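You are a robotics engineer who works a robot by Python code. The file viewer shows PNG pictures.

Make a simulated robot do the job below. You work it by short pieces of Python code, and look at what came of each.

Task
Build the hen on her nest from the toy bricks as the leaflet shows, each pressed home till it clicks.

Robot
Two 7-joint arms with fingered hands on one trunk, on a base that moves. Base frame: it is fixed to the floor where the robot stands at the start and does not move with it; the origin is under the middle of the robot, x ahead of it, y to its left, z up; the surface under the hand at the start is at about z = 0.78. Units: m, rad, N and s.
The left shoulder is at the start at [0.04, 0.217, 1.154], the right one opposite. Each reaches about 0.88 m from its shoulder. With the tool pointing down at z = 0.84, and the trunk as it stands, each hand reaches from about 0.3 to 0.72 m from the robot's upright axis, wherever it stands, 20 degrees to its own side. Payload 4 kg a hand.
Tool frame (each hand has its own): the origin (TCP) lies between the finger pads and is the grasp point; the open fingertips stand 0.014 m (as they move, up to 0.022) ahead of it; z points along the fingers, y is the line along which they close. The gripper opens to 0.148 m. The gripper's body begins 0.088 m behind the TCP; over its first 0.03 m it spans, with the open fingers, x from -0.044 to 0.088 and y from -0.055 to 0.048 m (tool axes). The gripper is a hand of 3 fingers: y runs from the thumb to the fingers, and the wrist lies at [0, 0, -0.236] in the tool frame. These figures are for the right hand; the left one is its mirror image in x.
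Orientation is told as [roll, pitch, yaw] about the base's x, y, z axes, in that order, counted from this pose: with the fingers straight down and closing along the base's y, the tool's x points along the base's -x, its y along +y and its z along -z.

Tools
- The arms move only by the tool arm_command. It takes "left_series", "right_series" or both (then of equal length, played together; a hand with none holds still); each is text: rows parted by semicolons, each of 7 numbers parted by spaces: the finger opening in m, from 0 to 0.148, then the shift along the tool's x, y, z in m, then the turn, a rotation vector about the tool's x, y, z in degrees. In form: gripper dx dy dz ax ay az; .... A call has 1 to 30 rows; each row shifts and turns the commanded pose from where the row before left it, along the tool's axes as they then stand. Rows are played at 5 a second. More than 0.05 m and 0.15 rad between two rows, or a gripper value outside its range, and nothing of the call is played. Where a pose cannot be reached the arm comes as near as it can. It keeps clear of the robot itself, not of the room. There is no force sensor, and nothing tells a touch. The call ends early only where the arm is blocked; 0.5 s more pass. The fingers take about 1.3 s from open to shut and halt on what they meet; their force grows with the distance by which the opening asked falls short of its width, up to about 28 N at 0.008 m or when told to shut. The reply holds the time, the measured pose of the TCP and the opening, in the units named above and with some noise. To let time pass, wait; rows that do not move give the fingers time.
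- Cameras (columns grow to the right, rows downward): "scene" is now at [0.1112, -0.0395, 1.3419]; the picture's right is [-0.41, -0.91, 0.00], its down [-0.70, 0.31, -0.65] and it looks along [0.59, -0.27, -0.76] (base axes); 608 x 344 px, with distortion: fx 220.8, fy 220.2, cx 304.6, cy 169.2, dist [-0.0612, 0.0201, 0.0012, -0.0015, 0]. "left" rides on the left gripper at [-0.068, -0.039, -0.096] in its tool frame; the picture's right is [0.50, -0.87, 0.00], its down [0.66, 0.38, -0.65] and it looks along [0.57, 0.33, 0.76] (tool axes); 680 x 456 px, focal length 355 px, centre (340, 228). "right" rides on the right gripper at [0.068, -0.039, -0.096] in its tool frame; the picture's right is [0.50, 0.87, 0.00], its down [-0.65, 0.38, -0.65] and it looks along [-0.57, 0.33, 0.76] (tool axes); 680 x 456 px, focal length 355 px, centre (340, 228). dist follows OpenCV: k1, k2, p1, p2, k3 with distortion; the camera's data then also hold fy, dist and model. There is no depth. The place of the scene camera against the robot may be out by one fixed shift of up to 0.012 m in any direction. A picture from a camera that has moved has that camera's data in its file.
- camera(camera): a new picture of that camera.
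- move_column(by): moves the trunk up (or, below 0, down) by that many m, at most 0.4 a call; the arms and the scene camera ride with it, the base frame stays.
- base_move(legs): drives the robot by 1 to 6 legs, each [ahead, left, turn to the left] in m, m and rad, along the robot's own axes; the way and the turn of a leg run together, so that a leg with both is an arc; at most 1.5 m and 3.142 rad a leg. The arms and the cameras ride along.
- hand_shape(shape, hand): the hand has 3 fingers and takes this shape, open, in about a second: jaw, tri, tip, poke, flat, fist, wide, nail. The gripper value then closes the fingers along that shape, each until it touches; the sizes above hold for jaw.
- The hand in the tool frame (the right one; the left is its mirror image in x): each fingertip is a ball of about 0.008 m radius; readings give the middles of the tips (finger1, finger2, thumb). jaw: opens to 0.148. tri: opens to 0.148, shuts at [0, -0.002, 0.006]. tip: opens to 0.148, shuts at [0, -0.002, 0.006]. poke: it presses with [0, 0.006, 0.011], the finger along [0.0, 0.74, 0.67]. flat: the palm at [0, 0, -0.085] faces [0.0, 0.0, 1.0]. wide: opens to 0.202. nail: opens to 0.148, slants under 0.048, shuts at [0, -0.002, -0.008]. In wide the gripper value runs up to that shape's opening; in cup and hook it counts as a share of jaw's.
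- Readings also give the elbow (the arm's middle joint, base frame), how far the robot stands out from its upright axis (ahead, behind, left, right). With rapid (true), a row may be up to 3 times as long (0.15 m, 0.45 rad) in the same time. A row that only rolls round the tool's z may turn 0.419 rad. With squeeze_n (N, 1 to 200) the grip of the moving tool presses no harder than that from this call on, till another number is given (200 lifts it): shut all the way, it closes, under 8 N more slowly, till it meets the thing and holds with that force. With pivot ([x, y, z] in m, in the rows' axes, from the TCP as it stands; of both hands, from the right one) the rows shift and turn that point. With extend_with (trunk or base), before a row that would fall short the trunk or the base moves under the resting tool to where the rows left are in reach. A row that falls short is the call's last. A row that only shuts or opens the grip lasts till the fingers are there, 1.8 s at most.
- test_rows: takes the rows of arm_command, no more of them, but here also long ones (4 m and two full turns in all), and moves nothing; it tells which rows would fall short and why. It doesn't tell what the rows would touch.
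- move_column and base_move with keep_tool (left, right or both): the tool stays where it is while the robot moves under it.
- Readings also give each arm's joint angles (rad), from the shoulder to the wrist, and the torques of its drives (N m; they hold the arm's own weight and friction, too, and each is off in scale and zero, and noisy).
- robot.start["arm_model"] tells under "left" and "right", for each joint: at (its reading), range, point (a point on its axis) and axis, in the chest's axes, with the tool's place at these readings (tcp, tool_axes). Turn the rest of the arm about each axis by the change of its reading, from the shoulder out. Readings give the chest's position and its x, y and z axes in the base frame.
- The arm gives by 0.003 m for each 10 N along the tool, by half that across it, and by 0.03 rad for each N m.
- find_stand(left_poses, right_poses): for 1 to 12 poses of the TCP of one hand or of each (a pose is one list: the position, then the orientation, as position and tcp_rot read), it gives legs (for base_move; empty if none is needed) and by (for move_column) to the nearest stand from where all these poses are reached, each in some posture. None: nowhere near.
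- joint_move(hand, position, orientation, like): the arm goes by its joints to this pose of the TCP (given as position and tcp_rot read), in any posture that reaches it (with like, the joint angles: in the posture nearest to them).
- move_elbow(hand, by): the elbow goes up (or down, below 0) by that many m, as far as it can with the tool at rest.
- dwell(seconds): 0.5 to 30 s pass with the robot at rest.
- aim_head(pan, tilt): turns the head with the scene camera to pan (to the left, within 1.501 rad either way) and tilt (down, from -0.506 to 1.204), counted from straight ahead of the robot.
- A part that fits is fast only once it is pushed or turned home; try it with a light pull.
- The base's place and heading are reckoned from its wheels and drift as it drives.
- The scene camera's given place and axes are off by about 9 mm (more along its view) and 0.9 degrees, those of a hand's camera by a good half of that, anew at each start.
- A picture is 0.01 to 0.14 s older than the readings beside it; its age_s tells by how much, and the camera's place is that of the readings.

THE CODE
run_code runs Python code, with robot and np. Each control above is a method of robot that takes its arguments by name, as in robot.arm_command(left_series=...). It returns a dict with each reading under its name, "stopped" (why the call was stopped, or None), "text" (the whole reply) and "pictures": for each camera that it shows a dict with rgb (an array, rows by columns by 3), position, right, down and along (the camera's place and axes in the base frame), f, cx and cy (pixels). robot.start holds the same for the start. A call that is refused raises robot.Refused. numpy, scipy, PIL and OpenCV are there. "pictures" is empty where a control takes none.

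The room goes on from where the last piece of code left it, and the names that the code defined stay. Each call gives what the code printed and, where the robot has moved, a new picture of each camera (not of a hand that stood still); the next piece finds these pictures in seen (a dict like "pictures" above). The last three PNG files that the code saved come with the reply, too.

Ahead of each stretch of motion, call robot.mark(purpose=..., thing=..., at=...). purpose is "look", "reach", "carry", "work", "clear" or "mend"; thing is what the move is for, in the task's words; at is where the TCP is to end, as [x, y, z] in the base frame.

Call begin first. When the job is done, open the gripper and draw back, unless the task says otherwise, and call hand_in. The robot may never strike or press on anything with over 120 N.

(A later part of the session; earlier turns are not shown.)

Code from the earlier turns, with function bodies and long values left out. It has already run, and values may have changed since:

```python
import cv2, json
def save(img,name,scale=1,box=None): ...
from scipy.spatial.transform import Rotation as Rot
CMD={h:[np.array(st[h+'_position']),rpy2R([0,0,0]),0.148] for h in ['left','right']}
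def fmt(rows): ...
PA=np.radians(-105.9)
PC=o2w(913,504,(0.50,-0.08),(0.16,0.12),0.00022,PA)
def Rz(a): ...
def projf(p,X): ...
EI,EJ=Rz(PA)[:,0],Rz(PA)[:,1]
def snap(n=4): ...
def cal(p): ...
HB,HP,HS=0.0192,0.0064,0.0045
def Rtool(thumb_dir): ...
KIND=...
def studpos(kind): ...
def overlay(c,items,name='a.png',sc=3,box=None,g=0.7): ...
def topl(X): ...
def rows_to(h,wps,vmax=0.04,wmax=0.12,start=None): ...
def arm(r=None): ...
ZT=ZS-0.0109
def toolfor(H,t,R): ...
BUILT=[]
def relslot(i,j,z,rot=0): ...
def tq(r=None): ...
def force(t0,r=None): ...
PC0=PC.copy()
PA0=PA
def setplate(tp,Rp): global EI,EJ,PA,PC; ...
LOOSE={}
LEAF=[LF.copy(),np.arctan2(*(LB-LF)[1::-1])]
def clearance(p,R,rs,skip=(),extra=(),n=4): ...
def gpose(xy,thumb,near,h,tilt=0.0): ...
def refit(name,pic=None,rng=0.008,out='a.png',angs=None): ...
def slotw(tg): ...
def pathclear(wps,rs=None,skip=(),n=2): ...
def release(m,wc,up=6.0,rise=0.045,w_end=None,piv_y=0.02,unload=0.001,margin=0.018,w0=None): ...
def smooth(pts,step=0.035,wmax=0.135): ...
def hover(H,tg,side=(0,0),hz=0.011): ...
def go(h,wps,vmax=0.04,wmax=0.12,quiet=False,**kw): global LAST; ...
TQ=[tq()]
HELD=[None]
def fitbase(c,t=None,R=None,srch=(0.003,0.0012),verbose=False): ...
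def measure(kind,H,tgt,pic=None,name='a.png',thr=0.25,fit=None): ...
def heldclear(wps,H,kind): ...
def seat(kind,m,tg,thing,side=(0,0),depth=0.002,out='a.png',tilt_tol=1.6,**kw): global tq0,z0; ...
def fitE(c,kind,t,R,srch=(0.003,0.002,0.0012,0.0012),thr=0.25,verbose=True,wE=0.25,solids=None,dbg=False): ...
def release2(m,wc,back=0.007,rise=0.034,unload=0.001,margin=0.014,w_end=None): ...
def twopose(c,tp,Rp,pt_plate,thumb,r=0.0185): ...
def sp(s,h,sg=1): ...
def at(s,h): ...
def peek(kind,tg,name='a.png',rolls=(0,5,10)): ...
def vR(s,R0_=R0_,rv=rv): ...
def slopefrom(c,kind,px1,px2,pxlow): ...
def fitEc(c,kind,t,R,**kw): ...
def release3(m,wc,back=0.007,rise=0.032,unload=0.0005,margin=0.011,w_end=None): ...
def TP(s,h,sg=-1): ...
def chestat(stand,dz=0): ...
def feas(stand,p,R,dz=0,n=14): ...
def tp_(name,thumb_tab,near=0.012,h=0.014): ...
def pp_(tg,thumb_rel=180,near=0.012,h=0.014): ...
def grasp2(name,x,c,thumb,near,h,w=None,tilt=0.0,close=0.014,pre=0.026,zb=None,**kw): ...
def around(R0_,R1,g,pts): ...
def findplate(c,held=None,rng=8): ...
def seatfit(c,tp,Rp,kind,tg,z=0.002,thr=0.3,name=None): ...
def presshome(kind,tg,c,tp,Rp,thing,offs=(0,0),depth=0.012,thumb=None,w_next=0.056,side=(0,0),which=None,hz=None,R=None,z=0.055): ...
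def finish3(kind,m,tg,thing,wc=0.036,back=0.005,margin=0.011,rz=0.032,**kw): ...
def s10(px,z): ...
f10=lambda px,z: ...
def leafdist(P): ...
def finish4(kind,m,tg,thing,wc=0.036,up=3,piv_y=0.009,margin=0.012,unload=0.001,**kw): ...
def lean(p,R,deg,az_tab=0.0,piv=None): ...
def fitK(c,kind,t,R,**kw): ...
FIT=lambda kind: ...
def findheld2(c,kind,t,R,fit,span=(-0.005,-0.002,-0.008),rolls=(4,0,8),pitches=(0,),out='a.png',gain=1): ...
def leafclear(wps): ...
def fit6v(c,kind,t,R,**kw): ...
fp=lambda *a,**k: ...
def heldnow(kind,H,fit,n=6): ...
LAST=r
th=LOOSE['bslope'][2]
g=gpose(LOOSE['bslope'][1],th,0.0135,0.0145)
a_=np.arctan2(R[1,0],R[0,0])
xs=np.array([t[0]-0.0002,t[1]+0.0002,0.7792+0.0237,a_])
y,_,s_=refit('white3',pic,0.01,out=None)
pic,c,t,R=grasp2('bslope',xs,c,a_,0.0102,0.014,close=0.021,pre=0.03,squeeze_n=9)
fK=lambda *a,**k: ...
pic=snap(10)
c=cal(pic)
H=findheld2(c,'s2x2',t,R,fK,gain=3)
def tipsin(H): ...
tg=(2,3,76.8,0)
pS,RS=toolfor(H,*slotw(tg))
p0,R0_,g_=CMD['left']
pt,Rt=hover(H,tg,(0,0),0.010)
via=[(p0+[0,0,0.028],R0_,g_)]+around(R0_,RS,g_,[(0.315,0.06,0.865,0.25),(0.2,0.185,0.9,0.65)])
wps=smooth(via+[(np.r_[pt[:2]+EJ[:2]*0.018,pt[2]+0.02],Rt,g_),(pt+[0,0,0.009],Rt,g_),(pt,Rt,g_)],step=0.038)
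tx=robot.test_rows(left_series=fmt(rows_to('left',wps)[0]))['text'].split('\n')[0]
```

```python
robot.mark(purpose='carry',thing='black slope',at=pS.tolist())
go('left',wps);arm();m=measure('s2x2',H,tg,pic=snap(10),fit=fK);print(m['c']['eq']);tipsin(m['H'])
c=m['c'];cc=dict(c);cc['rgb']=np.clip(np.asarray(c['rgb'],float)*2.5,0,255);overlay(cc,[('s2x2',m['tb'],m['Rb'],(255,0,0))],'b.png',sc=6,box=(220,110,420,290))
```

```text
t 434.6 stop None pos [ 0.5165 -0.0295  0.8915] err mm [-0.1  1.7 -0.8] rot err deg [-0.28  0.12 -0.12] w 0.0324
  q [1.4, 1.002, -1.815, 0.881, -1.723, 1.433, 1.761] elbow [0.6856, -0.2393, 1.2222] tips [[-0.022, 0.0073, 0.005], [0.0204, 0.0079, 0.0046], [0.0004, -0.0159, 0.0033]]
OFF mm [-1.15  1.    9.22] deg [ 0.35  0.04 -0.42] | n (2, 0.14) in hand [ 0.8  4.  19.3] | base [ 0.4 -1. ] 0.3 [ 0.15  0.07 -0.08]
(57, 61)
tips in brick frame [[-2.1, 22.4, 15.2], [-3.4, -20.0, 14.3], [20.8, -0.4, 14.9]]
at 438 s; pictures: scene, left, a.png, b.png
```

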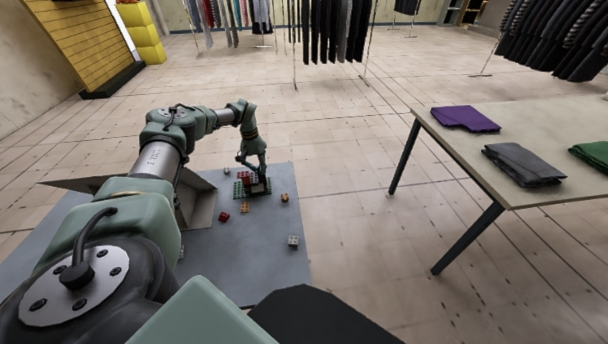

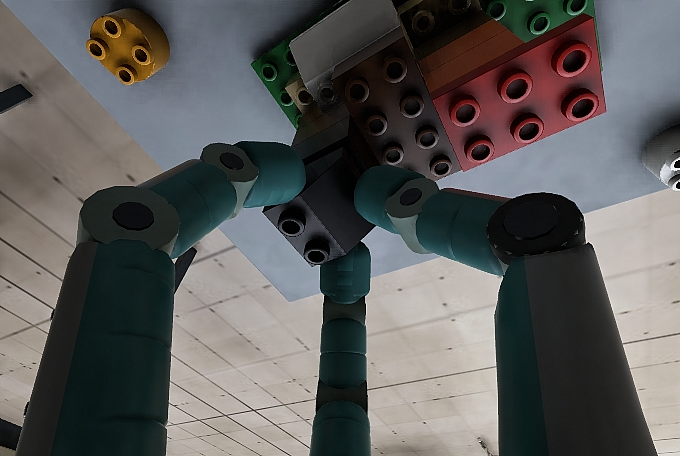

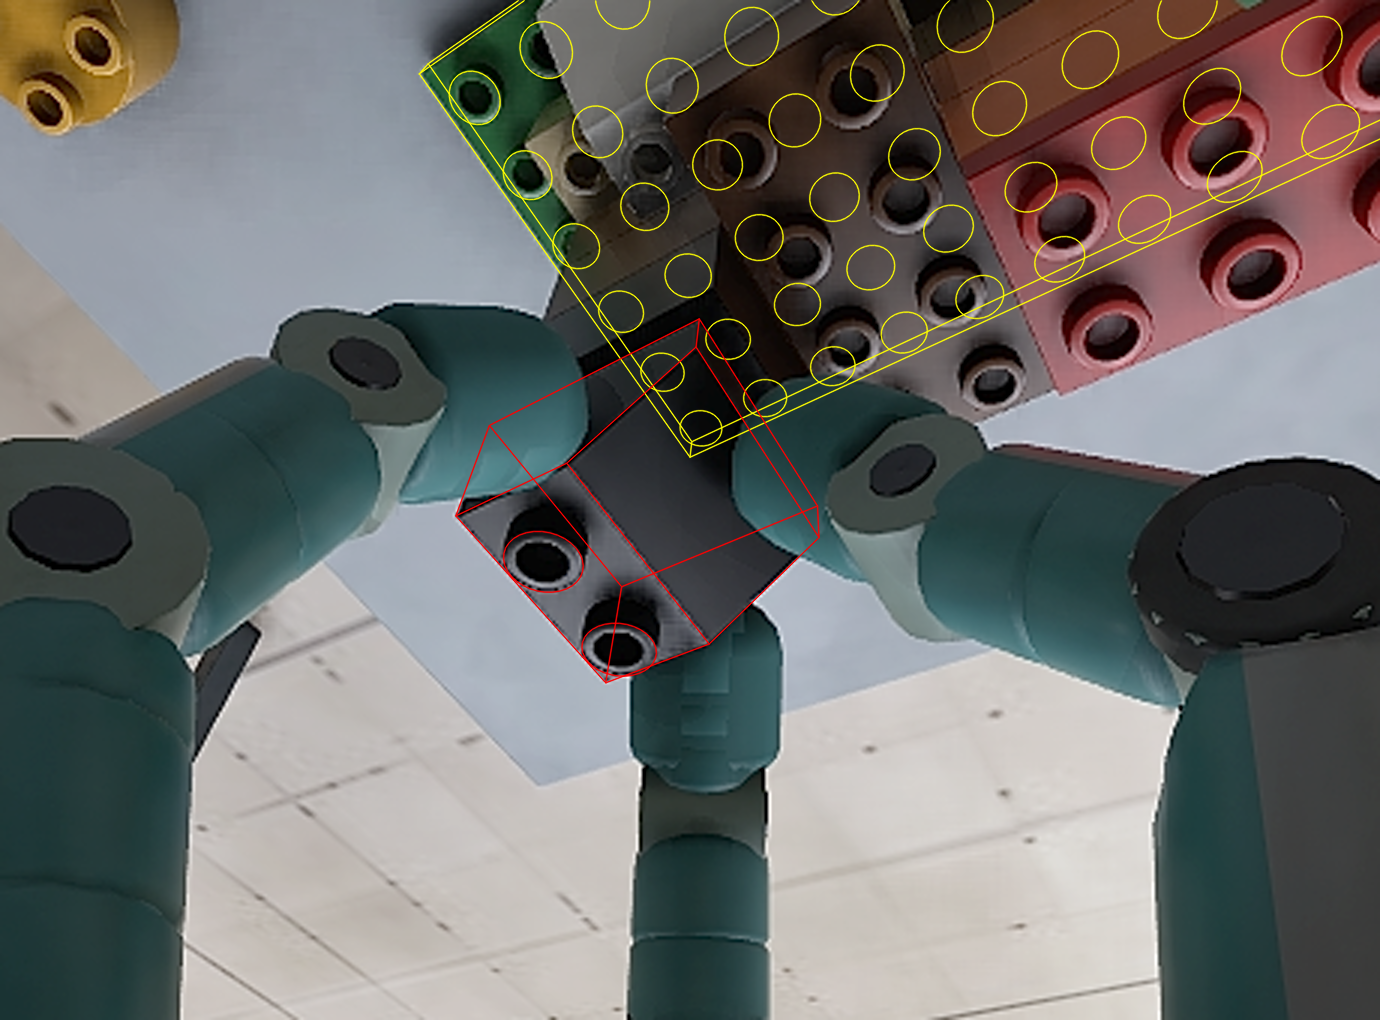

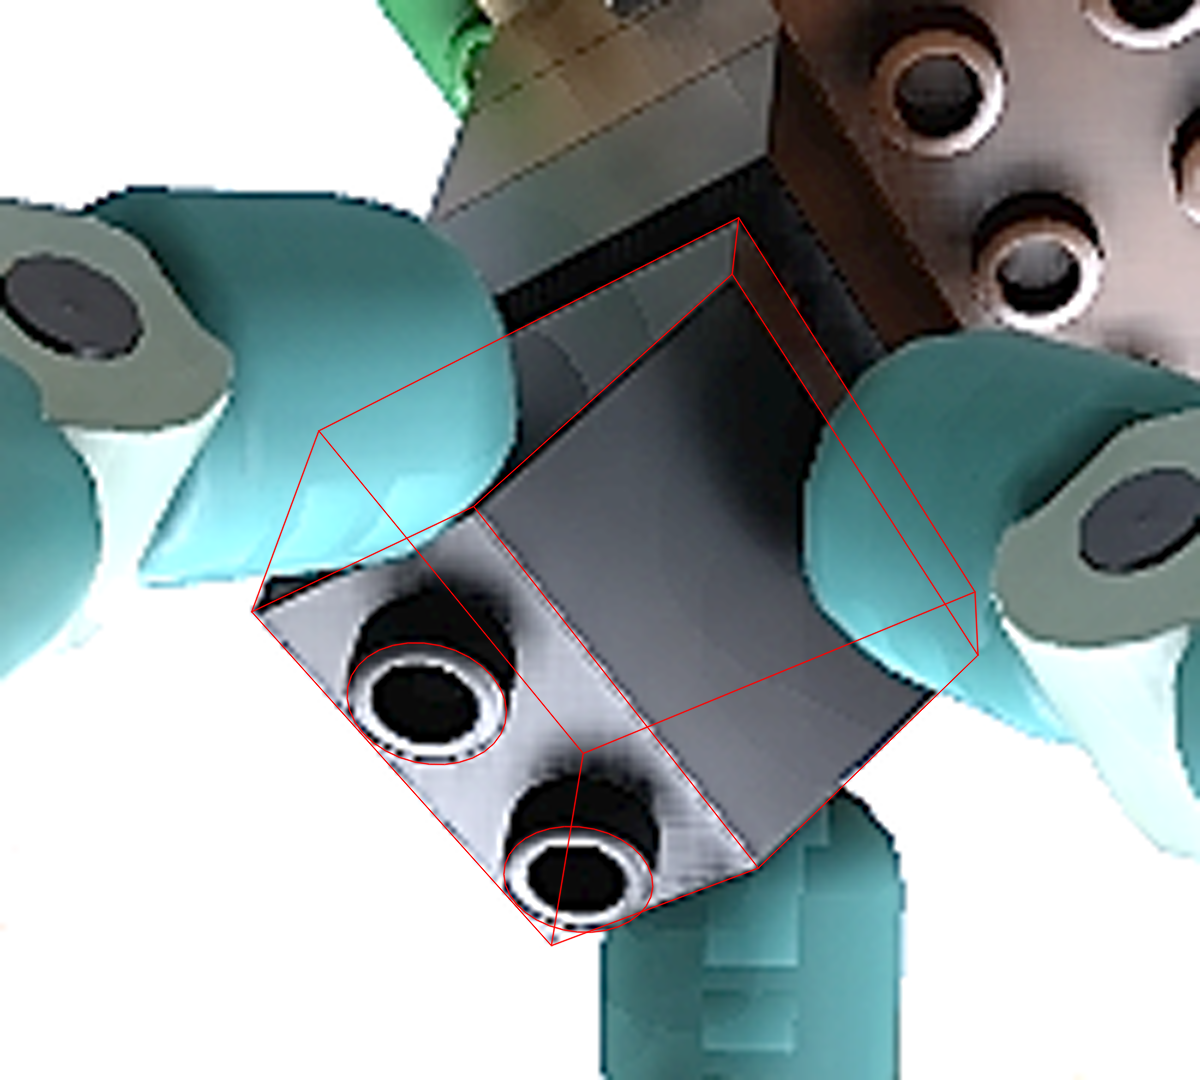

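```python
def fitH(c,kind,t,R,b=0.0005,**kw):
    cen=studpos(kind).mean(0);v=t+R@cen-c['position'];v/=np.linalg.norm(v);kw['thr']=0.15
    t,R,q=fitE(c,kind,t+b*v,R,**kw)
    return t-b*v,R,q
m=measure('s2x2',m['H'],tg,pic=m['p'],fit=fitH,name=None)
m,ok=seat('s2x2',m,tg,'black slope',depth=0.001,fit=fitH);print(ok)
```

```text
OFF mm [-0.91  1.25  9.58] deg [ 0.34  0.03 -0.42] | n (2, 0.14) in hand [ 0.6  3.8 19. ] | base [ 0.4 -1. ] 0.3 [ 0.15  0.07 -0.08]
OFF mm [-1.46 -0.53  4.82] deg [-0.21  0.11  0.15] | n (2, 0.13) in hand [ 0.5  3.8 18.9] | base [-1.6 -0.1] 0.8 [ 0.08 -0.08  0.01]
OFF mm [ 0.35 -0.19  6.35] deg [-0.19  0.06  0.13] | n (2, 0.14) in hand [ 0.6  3.8 18.9] | base [-0.1  1.6] 0.7 [ 0.05 -0.03 -0.04]
  F [-4.2  3.4 -6.3]
OFF mm [-0.36 -0.23  3.19] deg [-0.1  -0.08  0.09] | n (2, 0.15) in hand [ 0.4  3.6 18.7] | base [-0.6  0. ] 0.1 [ 0.03 -0.05 -0.03]
t 450.9 stop None pos [ 0.5153 -0.0296  0.8822] err mm [-0.3  3.3  0.4] rot err deg [-0.1   0.04  0.18] w 0.0328
  F [ -4.5   3.1 -10.4] [11.01  1.61  3.   -1.23 -0.2   0.06 -0.17] [[-0.0217, 0.0079, 0.0052], [0.0215, 0.0077, 0.0033], [0.0004, -0.0159, 0.0033]]
OFF mm [-0.34 -0.27  2.79] deg [-0.07 -0.26  0.1 ] | n (2, 0.14) in hand [ 0.6  3.2 17.8] | base [ 0.2 -0.3] 0.5 [ 0.01  0.04 -0.11]
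True
at 451 s; pictures: scene, left, a.png
```

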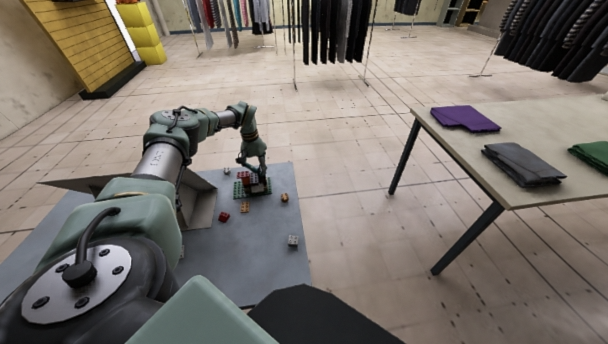

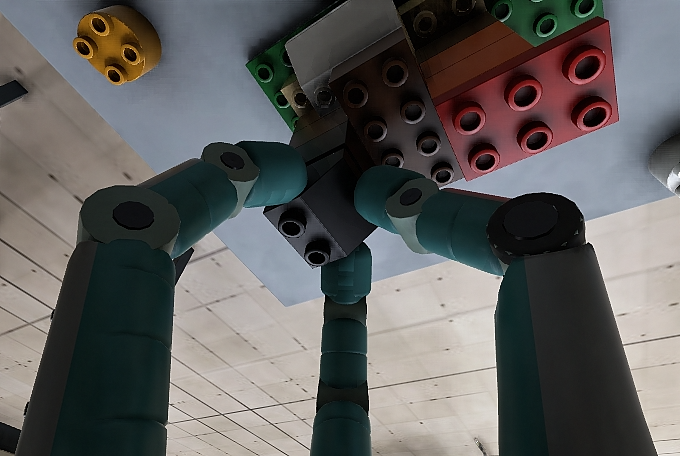

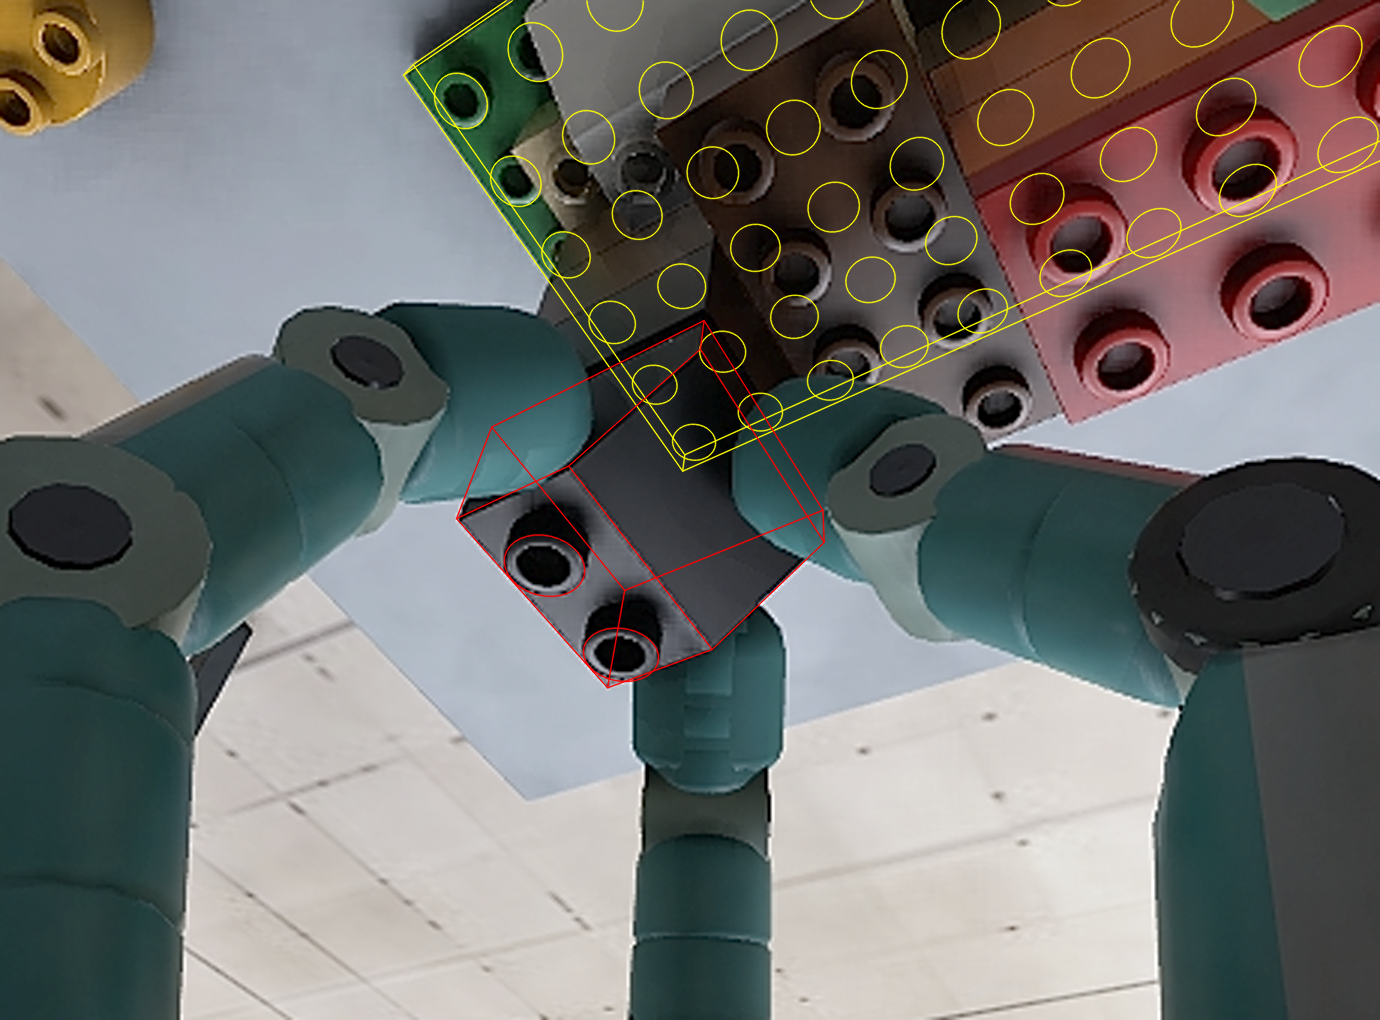

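```python
BUILT.append(('s2x2',tg))
robot.mark(purpose='clear',thing='black slope',at=(m['c']['pt']+[0,0,0.03]).tolist())
release(m,0.036,up=1,unload=0.0005,piv_y=0.008,rise=0.032,w_end=0.04,margin=0.011,w0=0.021)
def peek2(kind,tg,name='a.png',gain=1,fit=None,n=6):
    V=snap(n);c=cal(V);last=BUILT.pop();HELD[0]=(last[0],*slotw(last[1]))
    try:
        tp,Rp=fitbase(c);ts,Rs=relslot(*tg);best=None
        for dz,roll in[(0.002,0),(0,0),(0.002,-5),(0.002,5)]:
            t,R,q=(fit or fitH)(c,kind,tp+Rp@(ts+[0,0,dz]),Rp@Rs@Rot.from_euler('y',roll,degrees=True).as_matrix(),verbose=False)
            if best is None or c['eq'][0]>best[0][0]:best=(c['eq'],t,R)
    finally: HELD[0]=None;BUILT.append(last)
    eq,t,R=best;tips=np.array(LAST['left_fingertips'])@c['Rt'].T+c['pt']
    print('edges',eq,'off',((Rp.T@(t-tp)-ts)*1000).round(2),Rot.from_matrix(Rp.T@R@Rs.T).as_rotvec(degrees=True).round(1),'base',topl(tp).round(1),'tips',(((tips-tp)@Rp-ts)*1000).round(1).tolist())
    cc=dict(c);cc['rgb']=np.clip(np.asarray(c['rgb'],float)*gain,0,255)
    overlay(cc,[(kind,tp+Rp@ts,Rp@Rs,(255,0,0))],name);setplate(tp,Rp);return c,tp,Rp
c,tp,Rp=peek2('s2x2',tg,gain=1.5)
```

```text
t 453.1 stop None pos [ 0.5166 -0.0301  0.9141] err mm [ 0.8  2.3 -2.7] rot err deg [-0.05  0.15 -0.28] w 0.0403
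  q [1.482, 0.988, -1.873, 0.915, -1.812, 1.522, 1.798] elbow [0.6876, -0.2304, 1.2343] tips [[-0.0242, 0.0134, 0.0061], [0.0237, 0.0145, 0.0058], [-0.0005, -0.0284, 0.0064]]
edges (102, 108) off [0.06 0.03 3.13] [ 0.2 -1.   0.4] base [-2.6  0.4  0. ] tips [[-6.4, 25.2, 46.3], [-8.5, -22.6, 45.0], [34.9, 0.7, 46.1]]
at 453 s; pictures: scene, left, a.png
```

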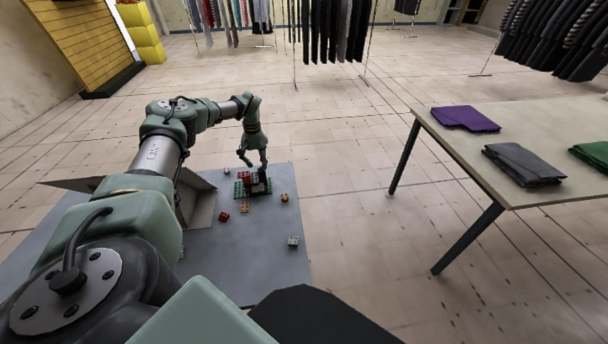

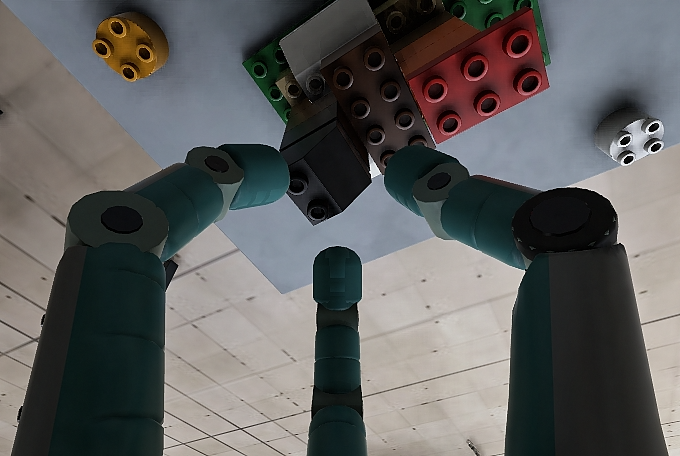

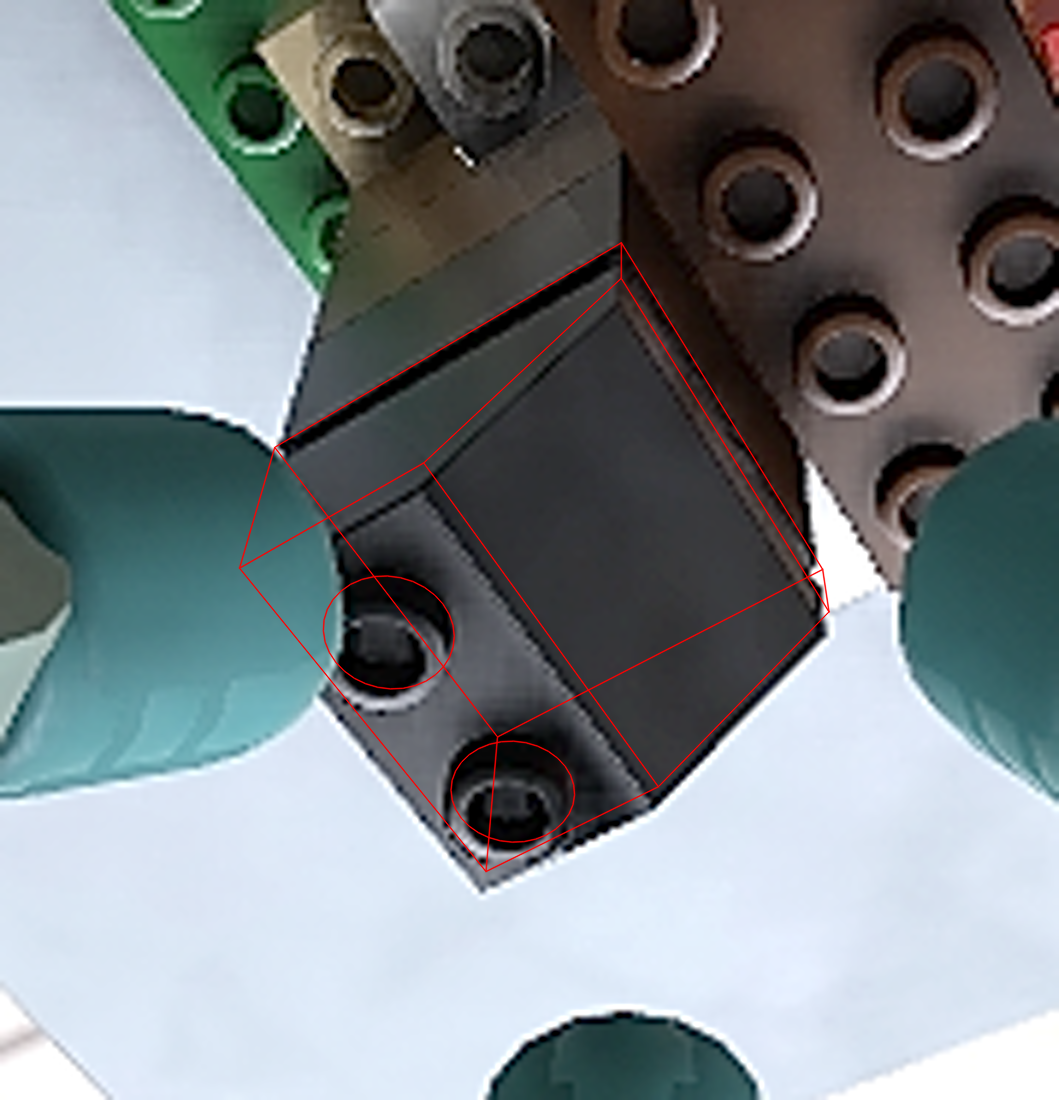

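```python
def press2(kind,tg,c,tp,Rp,thing,offs,thumb,depth=0.014,gain=1.5,R=None):
    ts,Rs=relslot(*tg);loc=ts+np.r_[offs,KIND[kind][2]+HS];Rv=Rtool(thumb) if R is None else R
    top=tp+Rp@loc+(CMD['left'][0]-c['pt'])*0.7
    robot.mark(purpose='work',thing=thing,at=(top+[0,0,0.014]).tolist())
    go('left',[(top+[0,0,0.027],Rv,0.004,2),(top+[0,0,0.025],Rv,0.0,1),(top+[0,0,0.021],Rv,0.0,1)],squeeze_n=200,quiet=True)
    c=cal(snap());last=BUILT.pop();HELD[0]=(last[0],*slotw(last[1]));tp,Rp=fitbase(c);HELD[0]=None;BUILT.append(last)
    e=c['pt']-(tp+Rp@loc);print('tcp from aim',(Rp.T@e*1000).round(1));top=CMD['left'][0]-e
    TQ[0]=tq()
    r=go('left',[(top+[0,0,0.018],Rv,0.0,1),(top+[0,0,0.014-depth],Rv,0.0,4)]);print('  F',force(TQ[0]),r['left_fingertips'])
    return top
top=press2('s2x2',tg,c,tp,Rp,'black slope',(-0.0012,0),PA)
c,tp,Rp=peek2('s2x2',tg,gain=1.5)
```

```text
tcp from aim [-1.3 -0.2 21.1]
t 456.3 stop None pos [ 0.5185 -0.0217  0.8997] err mm [ 0.8  3.8 11.7] rot err deg [0.44 0.29 0.15] w 0.0
  F [  1.5  -0.  -22.3] [[-0.0038, 0.0028, 0.0066], [0.0065, 0.0025, 0.0053], [0.0003, -0.0049, 0.0069]]
edges (59, 78) off [1.24 0.29 1.65] [  1.  -14.5   0.3] base [ 0.3 -1.9  0. ] tips [[-5.5, 3.5, 30.4], [-5.2, -6.8, 31.8], [2.2, -0.6, 30.1]]
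at 456 s; pictures: scene, right, left, a.png
```

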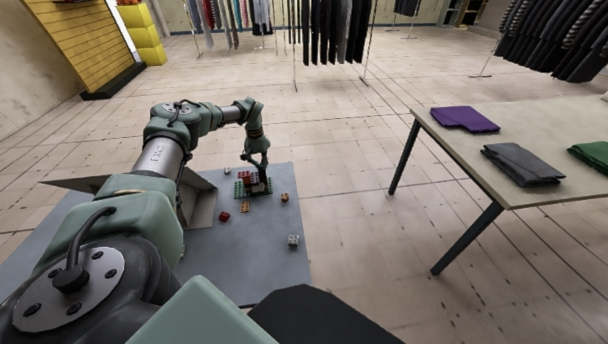

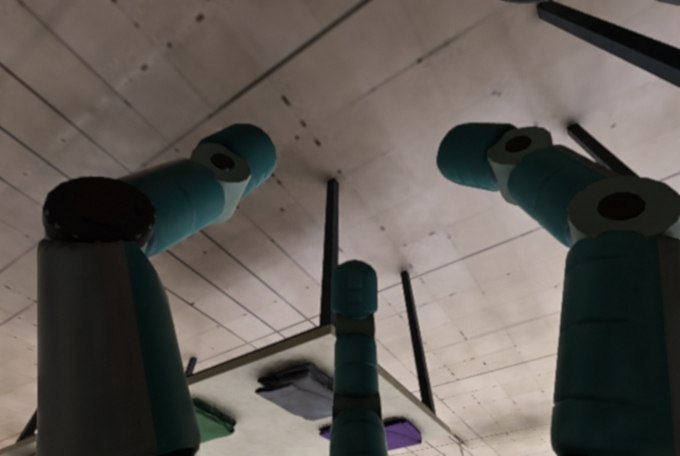

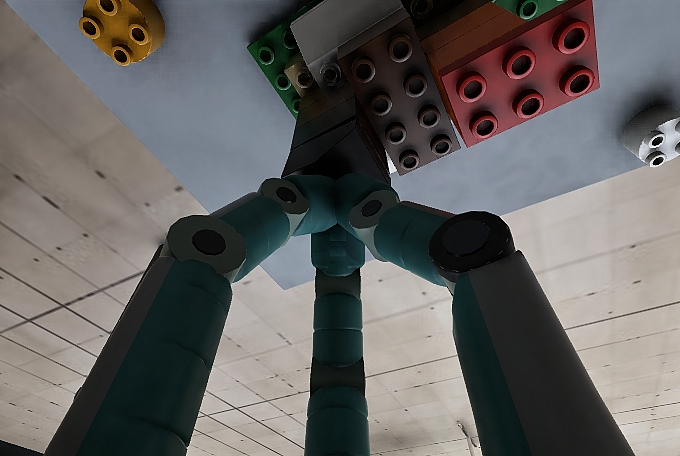

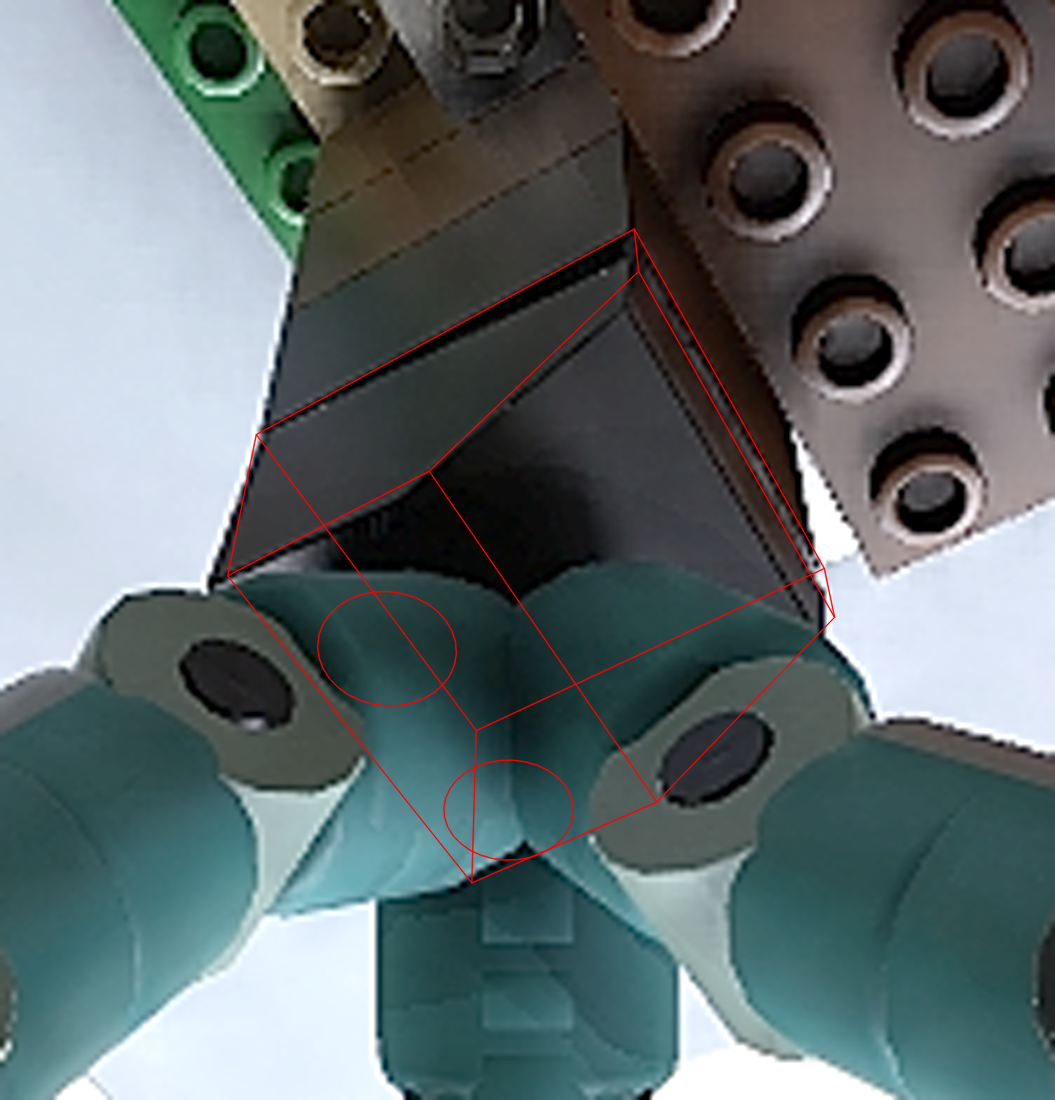

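```python
ts,Rs=relslot(*tg);Rv=CMD['left'][1]
T_=lambda x,z:top+Rz(PA)@[x/1000+0.0012,0.001,(z-23.7)/1000]
robot.mark(purpose='work',thing='black slope',at=T_(11.5,28.6).tolist())
r=go('left',[(T_(-1,34),Rv,0,1),(T_(1,42),Rv,0,1),(T_(8,41.5),Rv,0,1),(T_(11.5,37),Rv,0,1),(T_(11.5,32),Rv,0,1),(T_(11,18),Rv,0,4)]);print(force(TQ[0]),r['left_fingertips'])
c,tp,Rp=peek2('s2x2',tg,gain=1.5)
```

```text
t 458.7 stop None pos [ 0.5156 -0.0335  0.882 ] err mm [ 0.3  4.  -0.3] rot err deg [-0.31  0.15 -0.08] w 0.0
[ 4.4 -3.2  2.8] [[-0.004, 0.0039, 0.0061], [0.0065, 0.0025, 0.0053], [0.0003, -0.0049, 0.0069]]
edges (13, 20) off [2.67 3.89 4.71] [ 2.1 -5.8 -1.9] base [1.  1.6 0. ] tips [[6.5, 4.6, 12.2], [7.9, -5.9, 13.0], [15.3, 0.3, 11.4]]
at 459 s; pictures: scene, left, a.png
```

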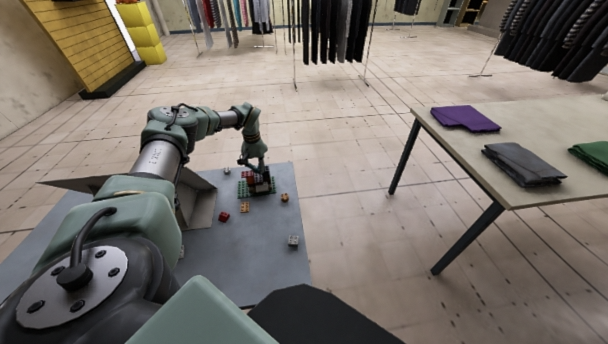

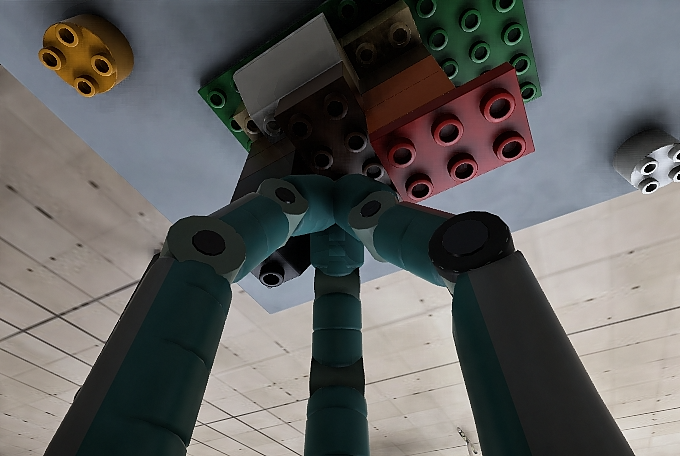

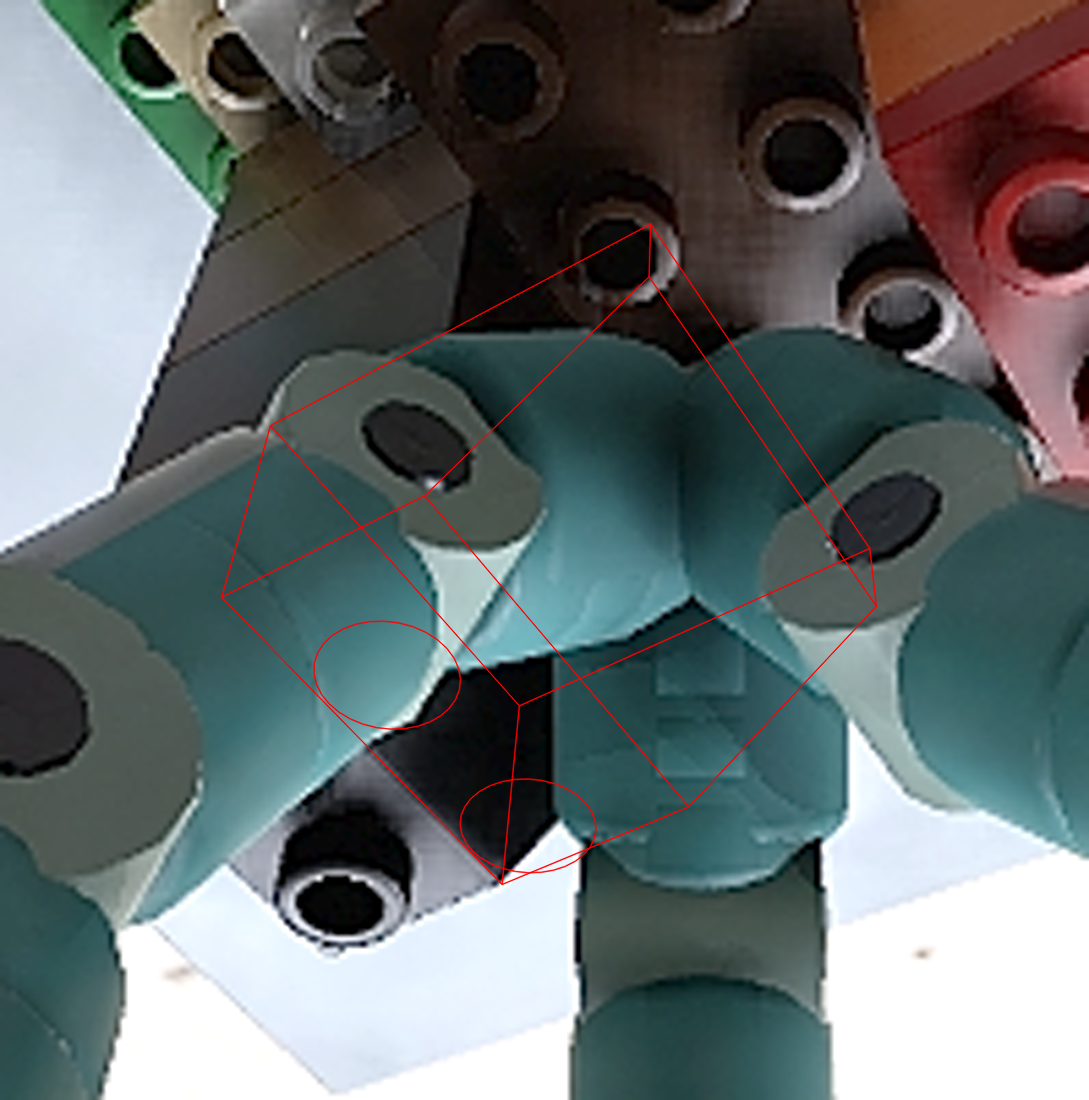

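```python
PCb=PC.copy();PC=PC-EI[:2]*0.015
tp,Rp=findplate(c,None,rng=4);setplate(tp,Rp);print('from start',((PC-PC0)*1000).round(1),np.degrees(PA-PA0).round(1),'along I,J',(Rz(PA)[:2,:2].T@(PC-PC0)*1000).round(1))
overlay(c,[(k,*slotw(t_),(255,0,0)) for k,t_ in BUILT[-4:]]+[('base',tp,Rp,(255,255,0))],'a.png',sc=3,box=(150,0,600,340))
tips=np.array(LAST['left_fingertips'])@c['Rt'].T+c['pt'];print((((tips-tp)@Rp-ts)*1000).round(1).tolist())
```

```text
n 24 plate frame mm [-0.95 -0.08  0.45] rpy [ 0.02  0.07 -0.01]
from start [ 9.5 18.1] 1.9 along I,J [-20.1   4.2]
[[22.5, 4.7, 12.4], [23.8, -5.8, 13.2], [31.3, 0.4, 11.6]]
at 459 s; pictures: a.png
```

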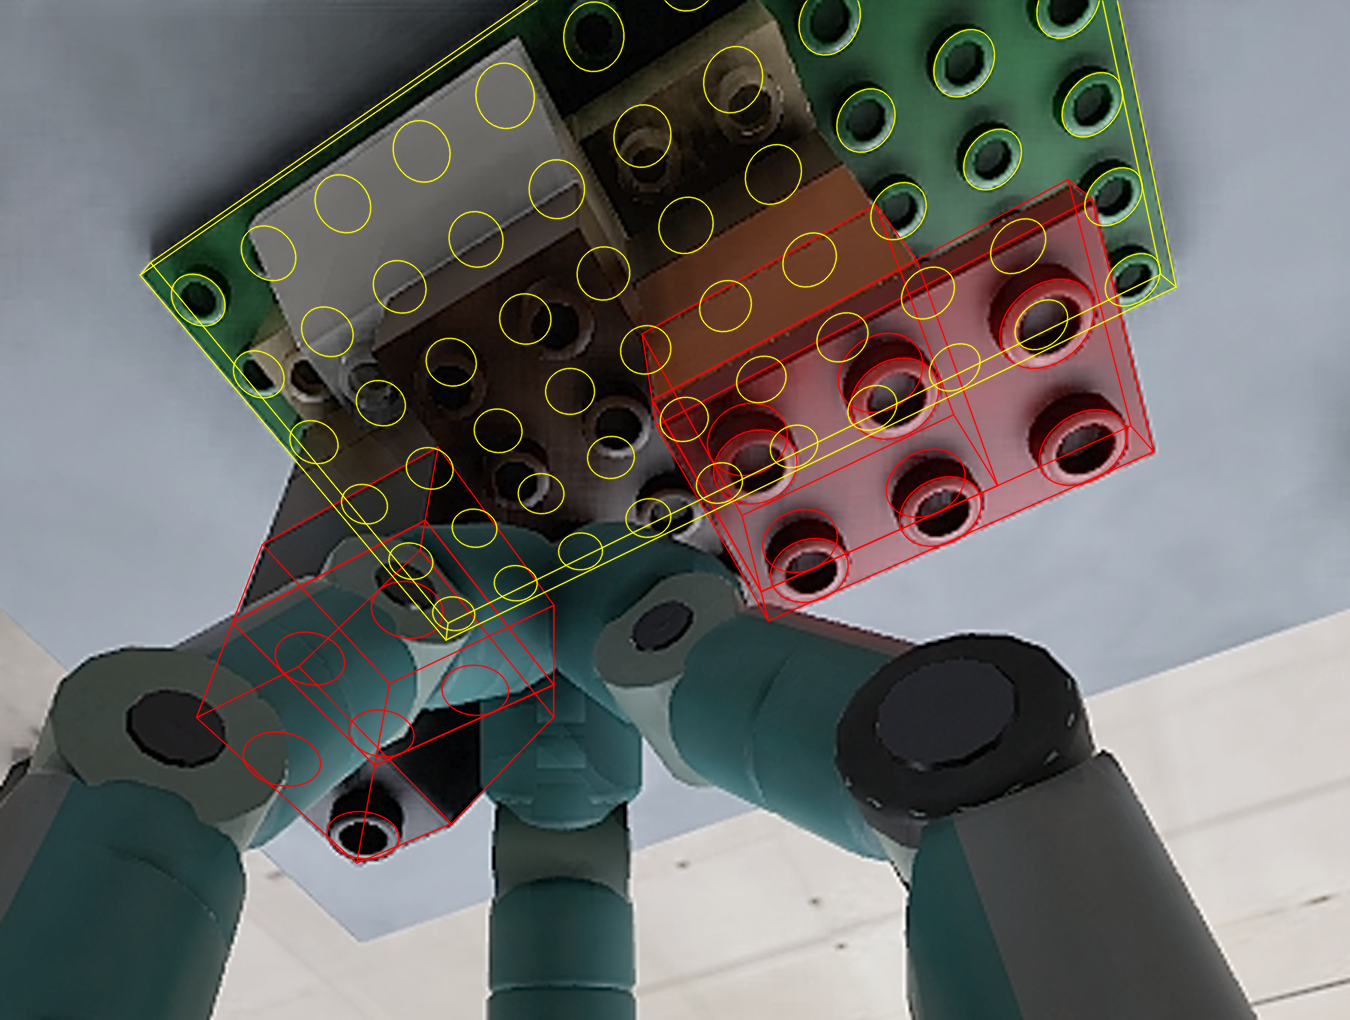

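```python
p0=CMD['left'][0].copy();pu=p0+[0,0,0.052]-EI*0.008
robot.mark(purpose='clear',thing='black slope',at=pu.tolist())
go('left',[(p0+[0,0,0.012]+EI*0.001,None,0,1),(p0+[0,0,0.032],None,0.004,1),(pu,None,0.056,3)],quiet=True);arm()
c,tp,Rp=peek2('s2x2',tg,gain=1.5,n=8)
y,res=seatfit(c,tp,Rp,'s2x2',tg,z=0.0003)
cc=dict(c);save(np.clip(np.asarray(c['rgb'],float)*2.5,0,255).astype(np.uint8),'b.png',7,box=(220,60,400,220))
```

```text
q [1.548, 1.026, -1.909, 1.011, -1.826, 1.497, 1.885] elbow [0.6818, -0.2427, 1.249] tips [[-0.0303, 0.0189, 0.006], [0.0308, 0.019, 0.0055], [0.0001, -0.0356, 0.0053]]
edges (88, 101) off [-0.42  0.61  0.52] [ 1.1  2.1 -0.3] base [-0.   0.2  0. ] tips [[0.3, 31.3, 63.5], [-0.2, -29.8, 64.2], [54.6, 0.5, 64.6]]
  seatfit s2x2 (2, 3, 76.8, 0) n 2 z -0.23 tilt [ 0.8 -0.1] px [0.02 0.02]
at 460 s; pictures: scene, left, a.png, b.png
```

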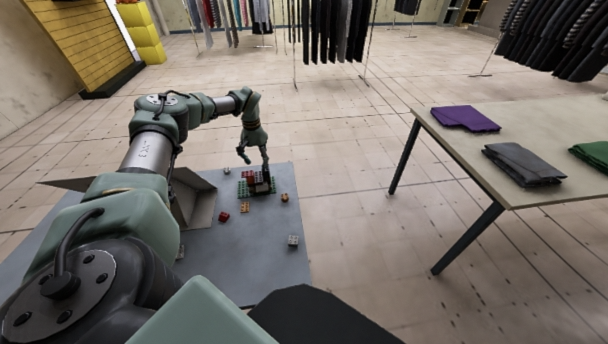

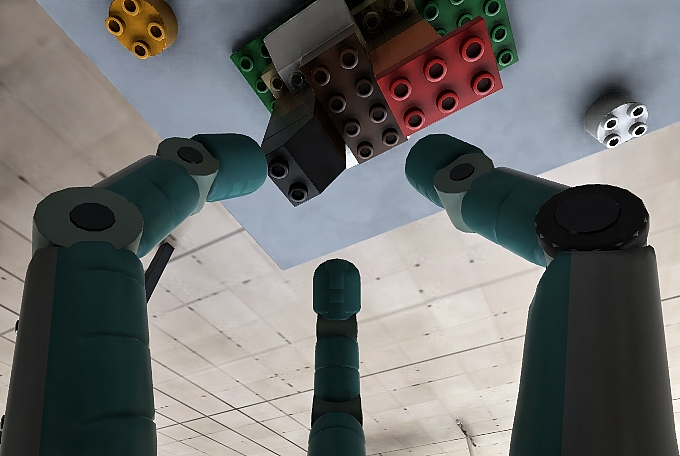

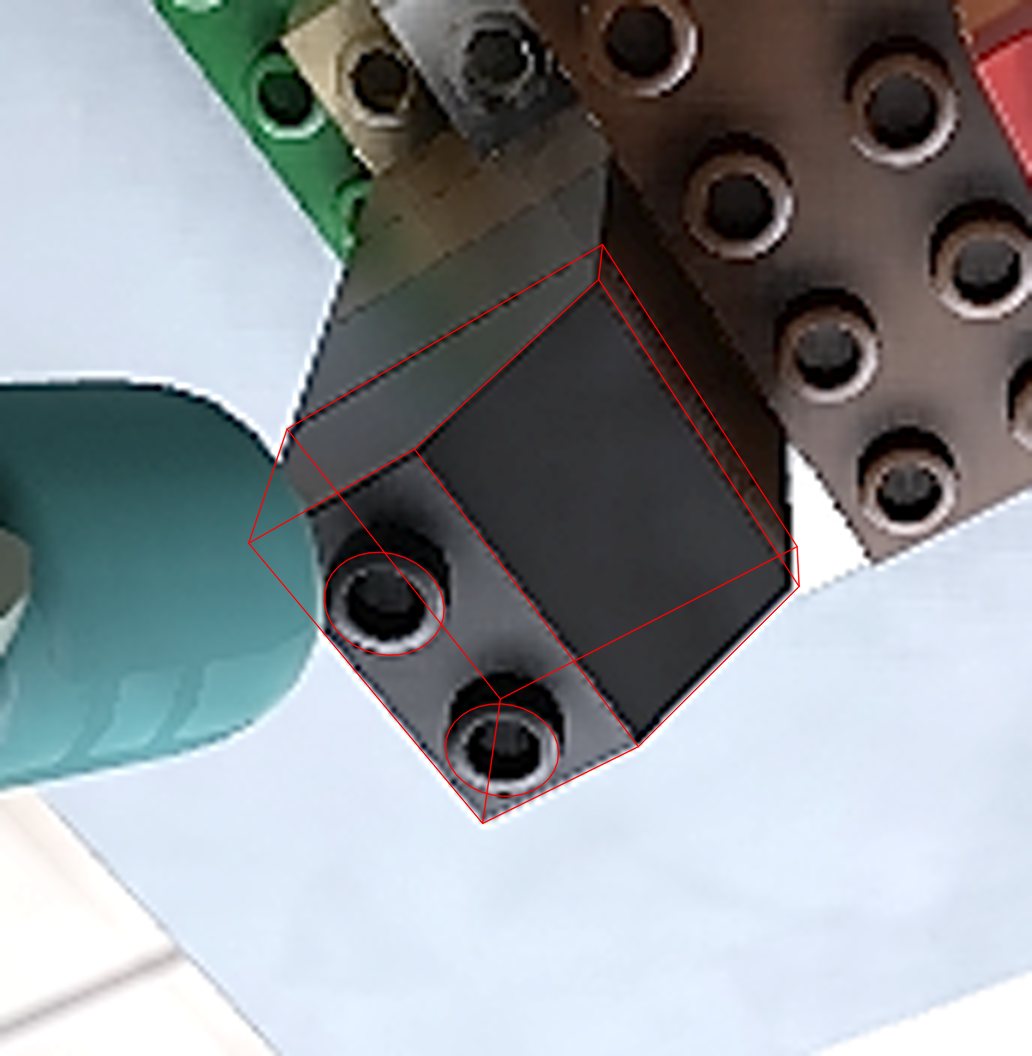

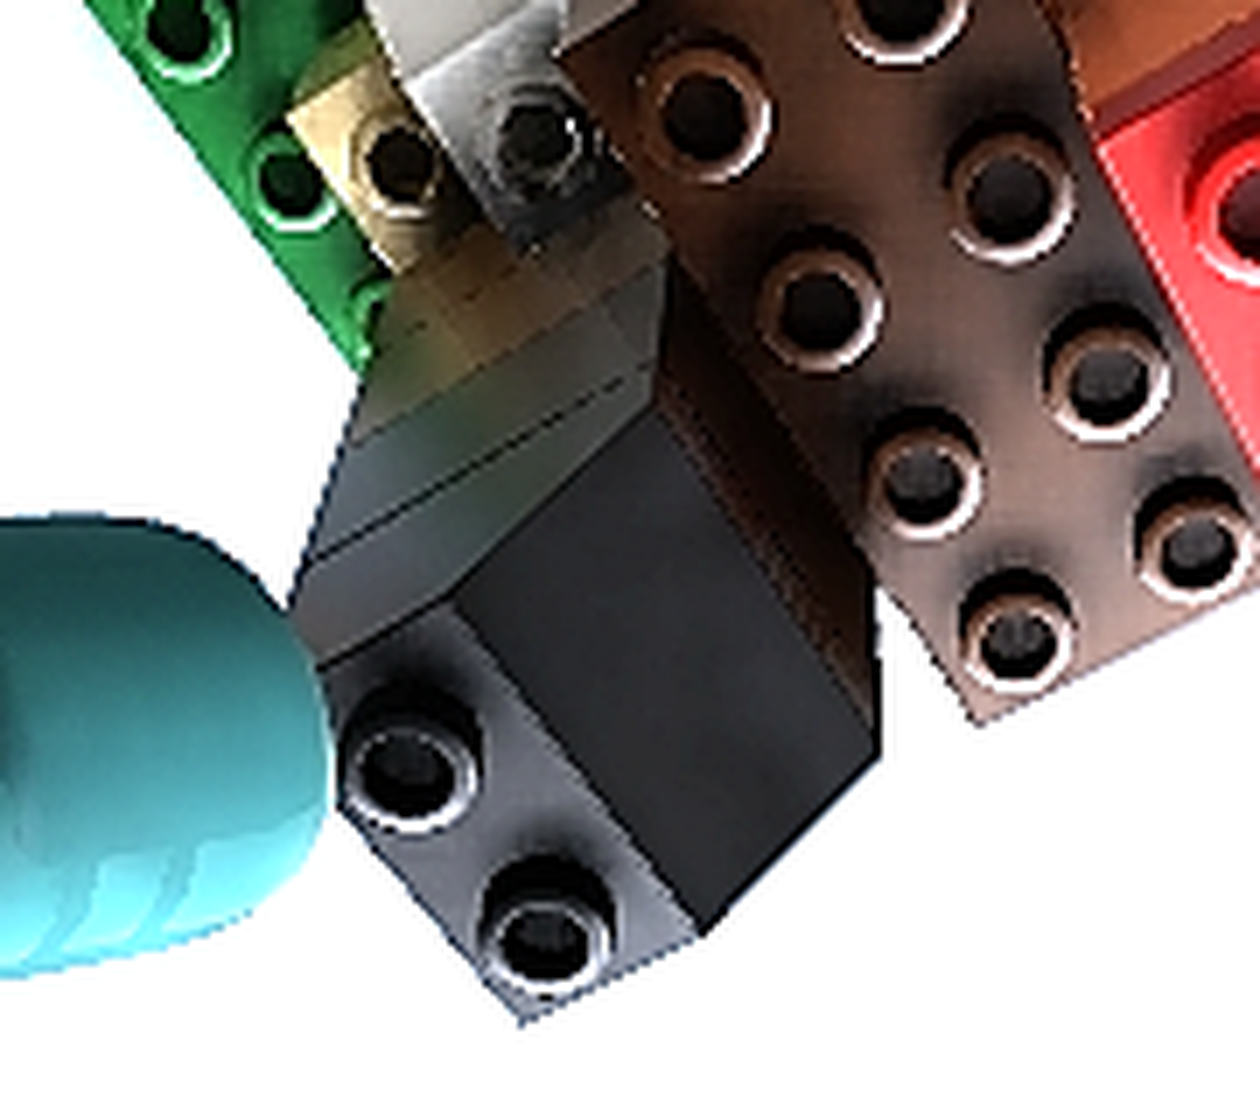

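```python
def seam(c,tp,Rp,A,B,n=4,verbose=True,half=3.0):
    """dark-line width along a seam from A to B (plate frame), in mm of height"""
    L=np.asarray(c['rgb'],np.float32).mean(2);out=[]
    for k in range(n):
        pr=[]
        for s in (k+np.linspace(0.1,0.9,15))/n:
            X=tp+Rp@(np.array(A)*(1-s)+np.array(B)*s);uv=projf(c,np.array([X,X+Rp@(np.array(B)-A)*0.01,X+[0,0,0.001]]));t_=uv[1]-uv[0];t_/=np.linalg.norm(t_);nn=np.array([-t_[1],t_[0]]);pm=(uv[2]-uv[0])@nn
            ss=np.arange(-half,half+.01,0.25);M=(uv[0]+ss[:,None]*nn*np.sign(pm)).astype(np.float32)
            pr.append(cv2.remap(L,M[None,:,0],M[None,:,1],cv2.INTER_LINEAR)[0])
        pr=np.mean(pr,0);bg=np.linspace(pr[:2].mean(),pr[-2:].mean(),len(pr));out.append(round(float(((bg-pr)/bg).sum()*0.25/abs(pm)),2))
    return out
P=lambda i,j,z:np.array([(i-5)*0.016,(j-3)*0.016,HP+z/1000])
c=cal(snap(12));tp,Rp=fitbase(c)
print('slope/black',seam(c,tp,Rp,P(1.1,4,76.8),P(2.7,4,76.8),half=2.5))
print('black/brown',seam(c,tp,Rp,P(1.1,4,57.6),P(2.9,4,57.6),half=2.5))
print('brown/brown',seam(c,tp,Rp,P(1.1,4,38.4),P(1.9,4,38.4),2,half=2.5))
print('red/orange',seam(c,tp,Rp,P(5.1,4,76.8),P(6.9,4,76.8),half=2.5))
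print('orange/orange',seam(c,tp,Rp,P(5.1,4,57.6),P(6.9,4,57.6),half=2.5))
```

```text
slope/black [0.94, 0.73, 0.57, 0.46]
black/brown [0.29, 0.07, 0.09, 0.24]
brown/brown [0.32, 0.2]
red/orange [-0.23, -0.16, -0.12, -0.08]
orange/orange [0.14, 0.04, 0.1, 0.04]
at 460 s; pictures: none, as the robot has not moved
```

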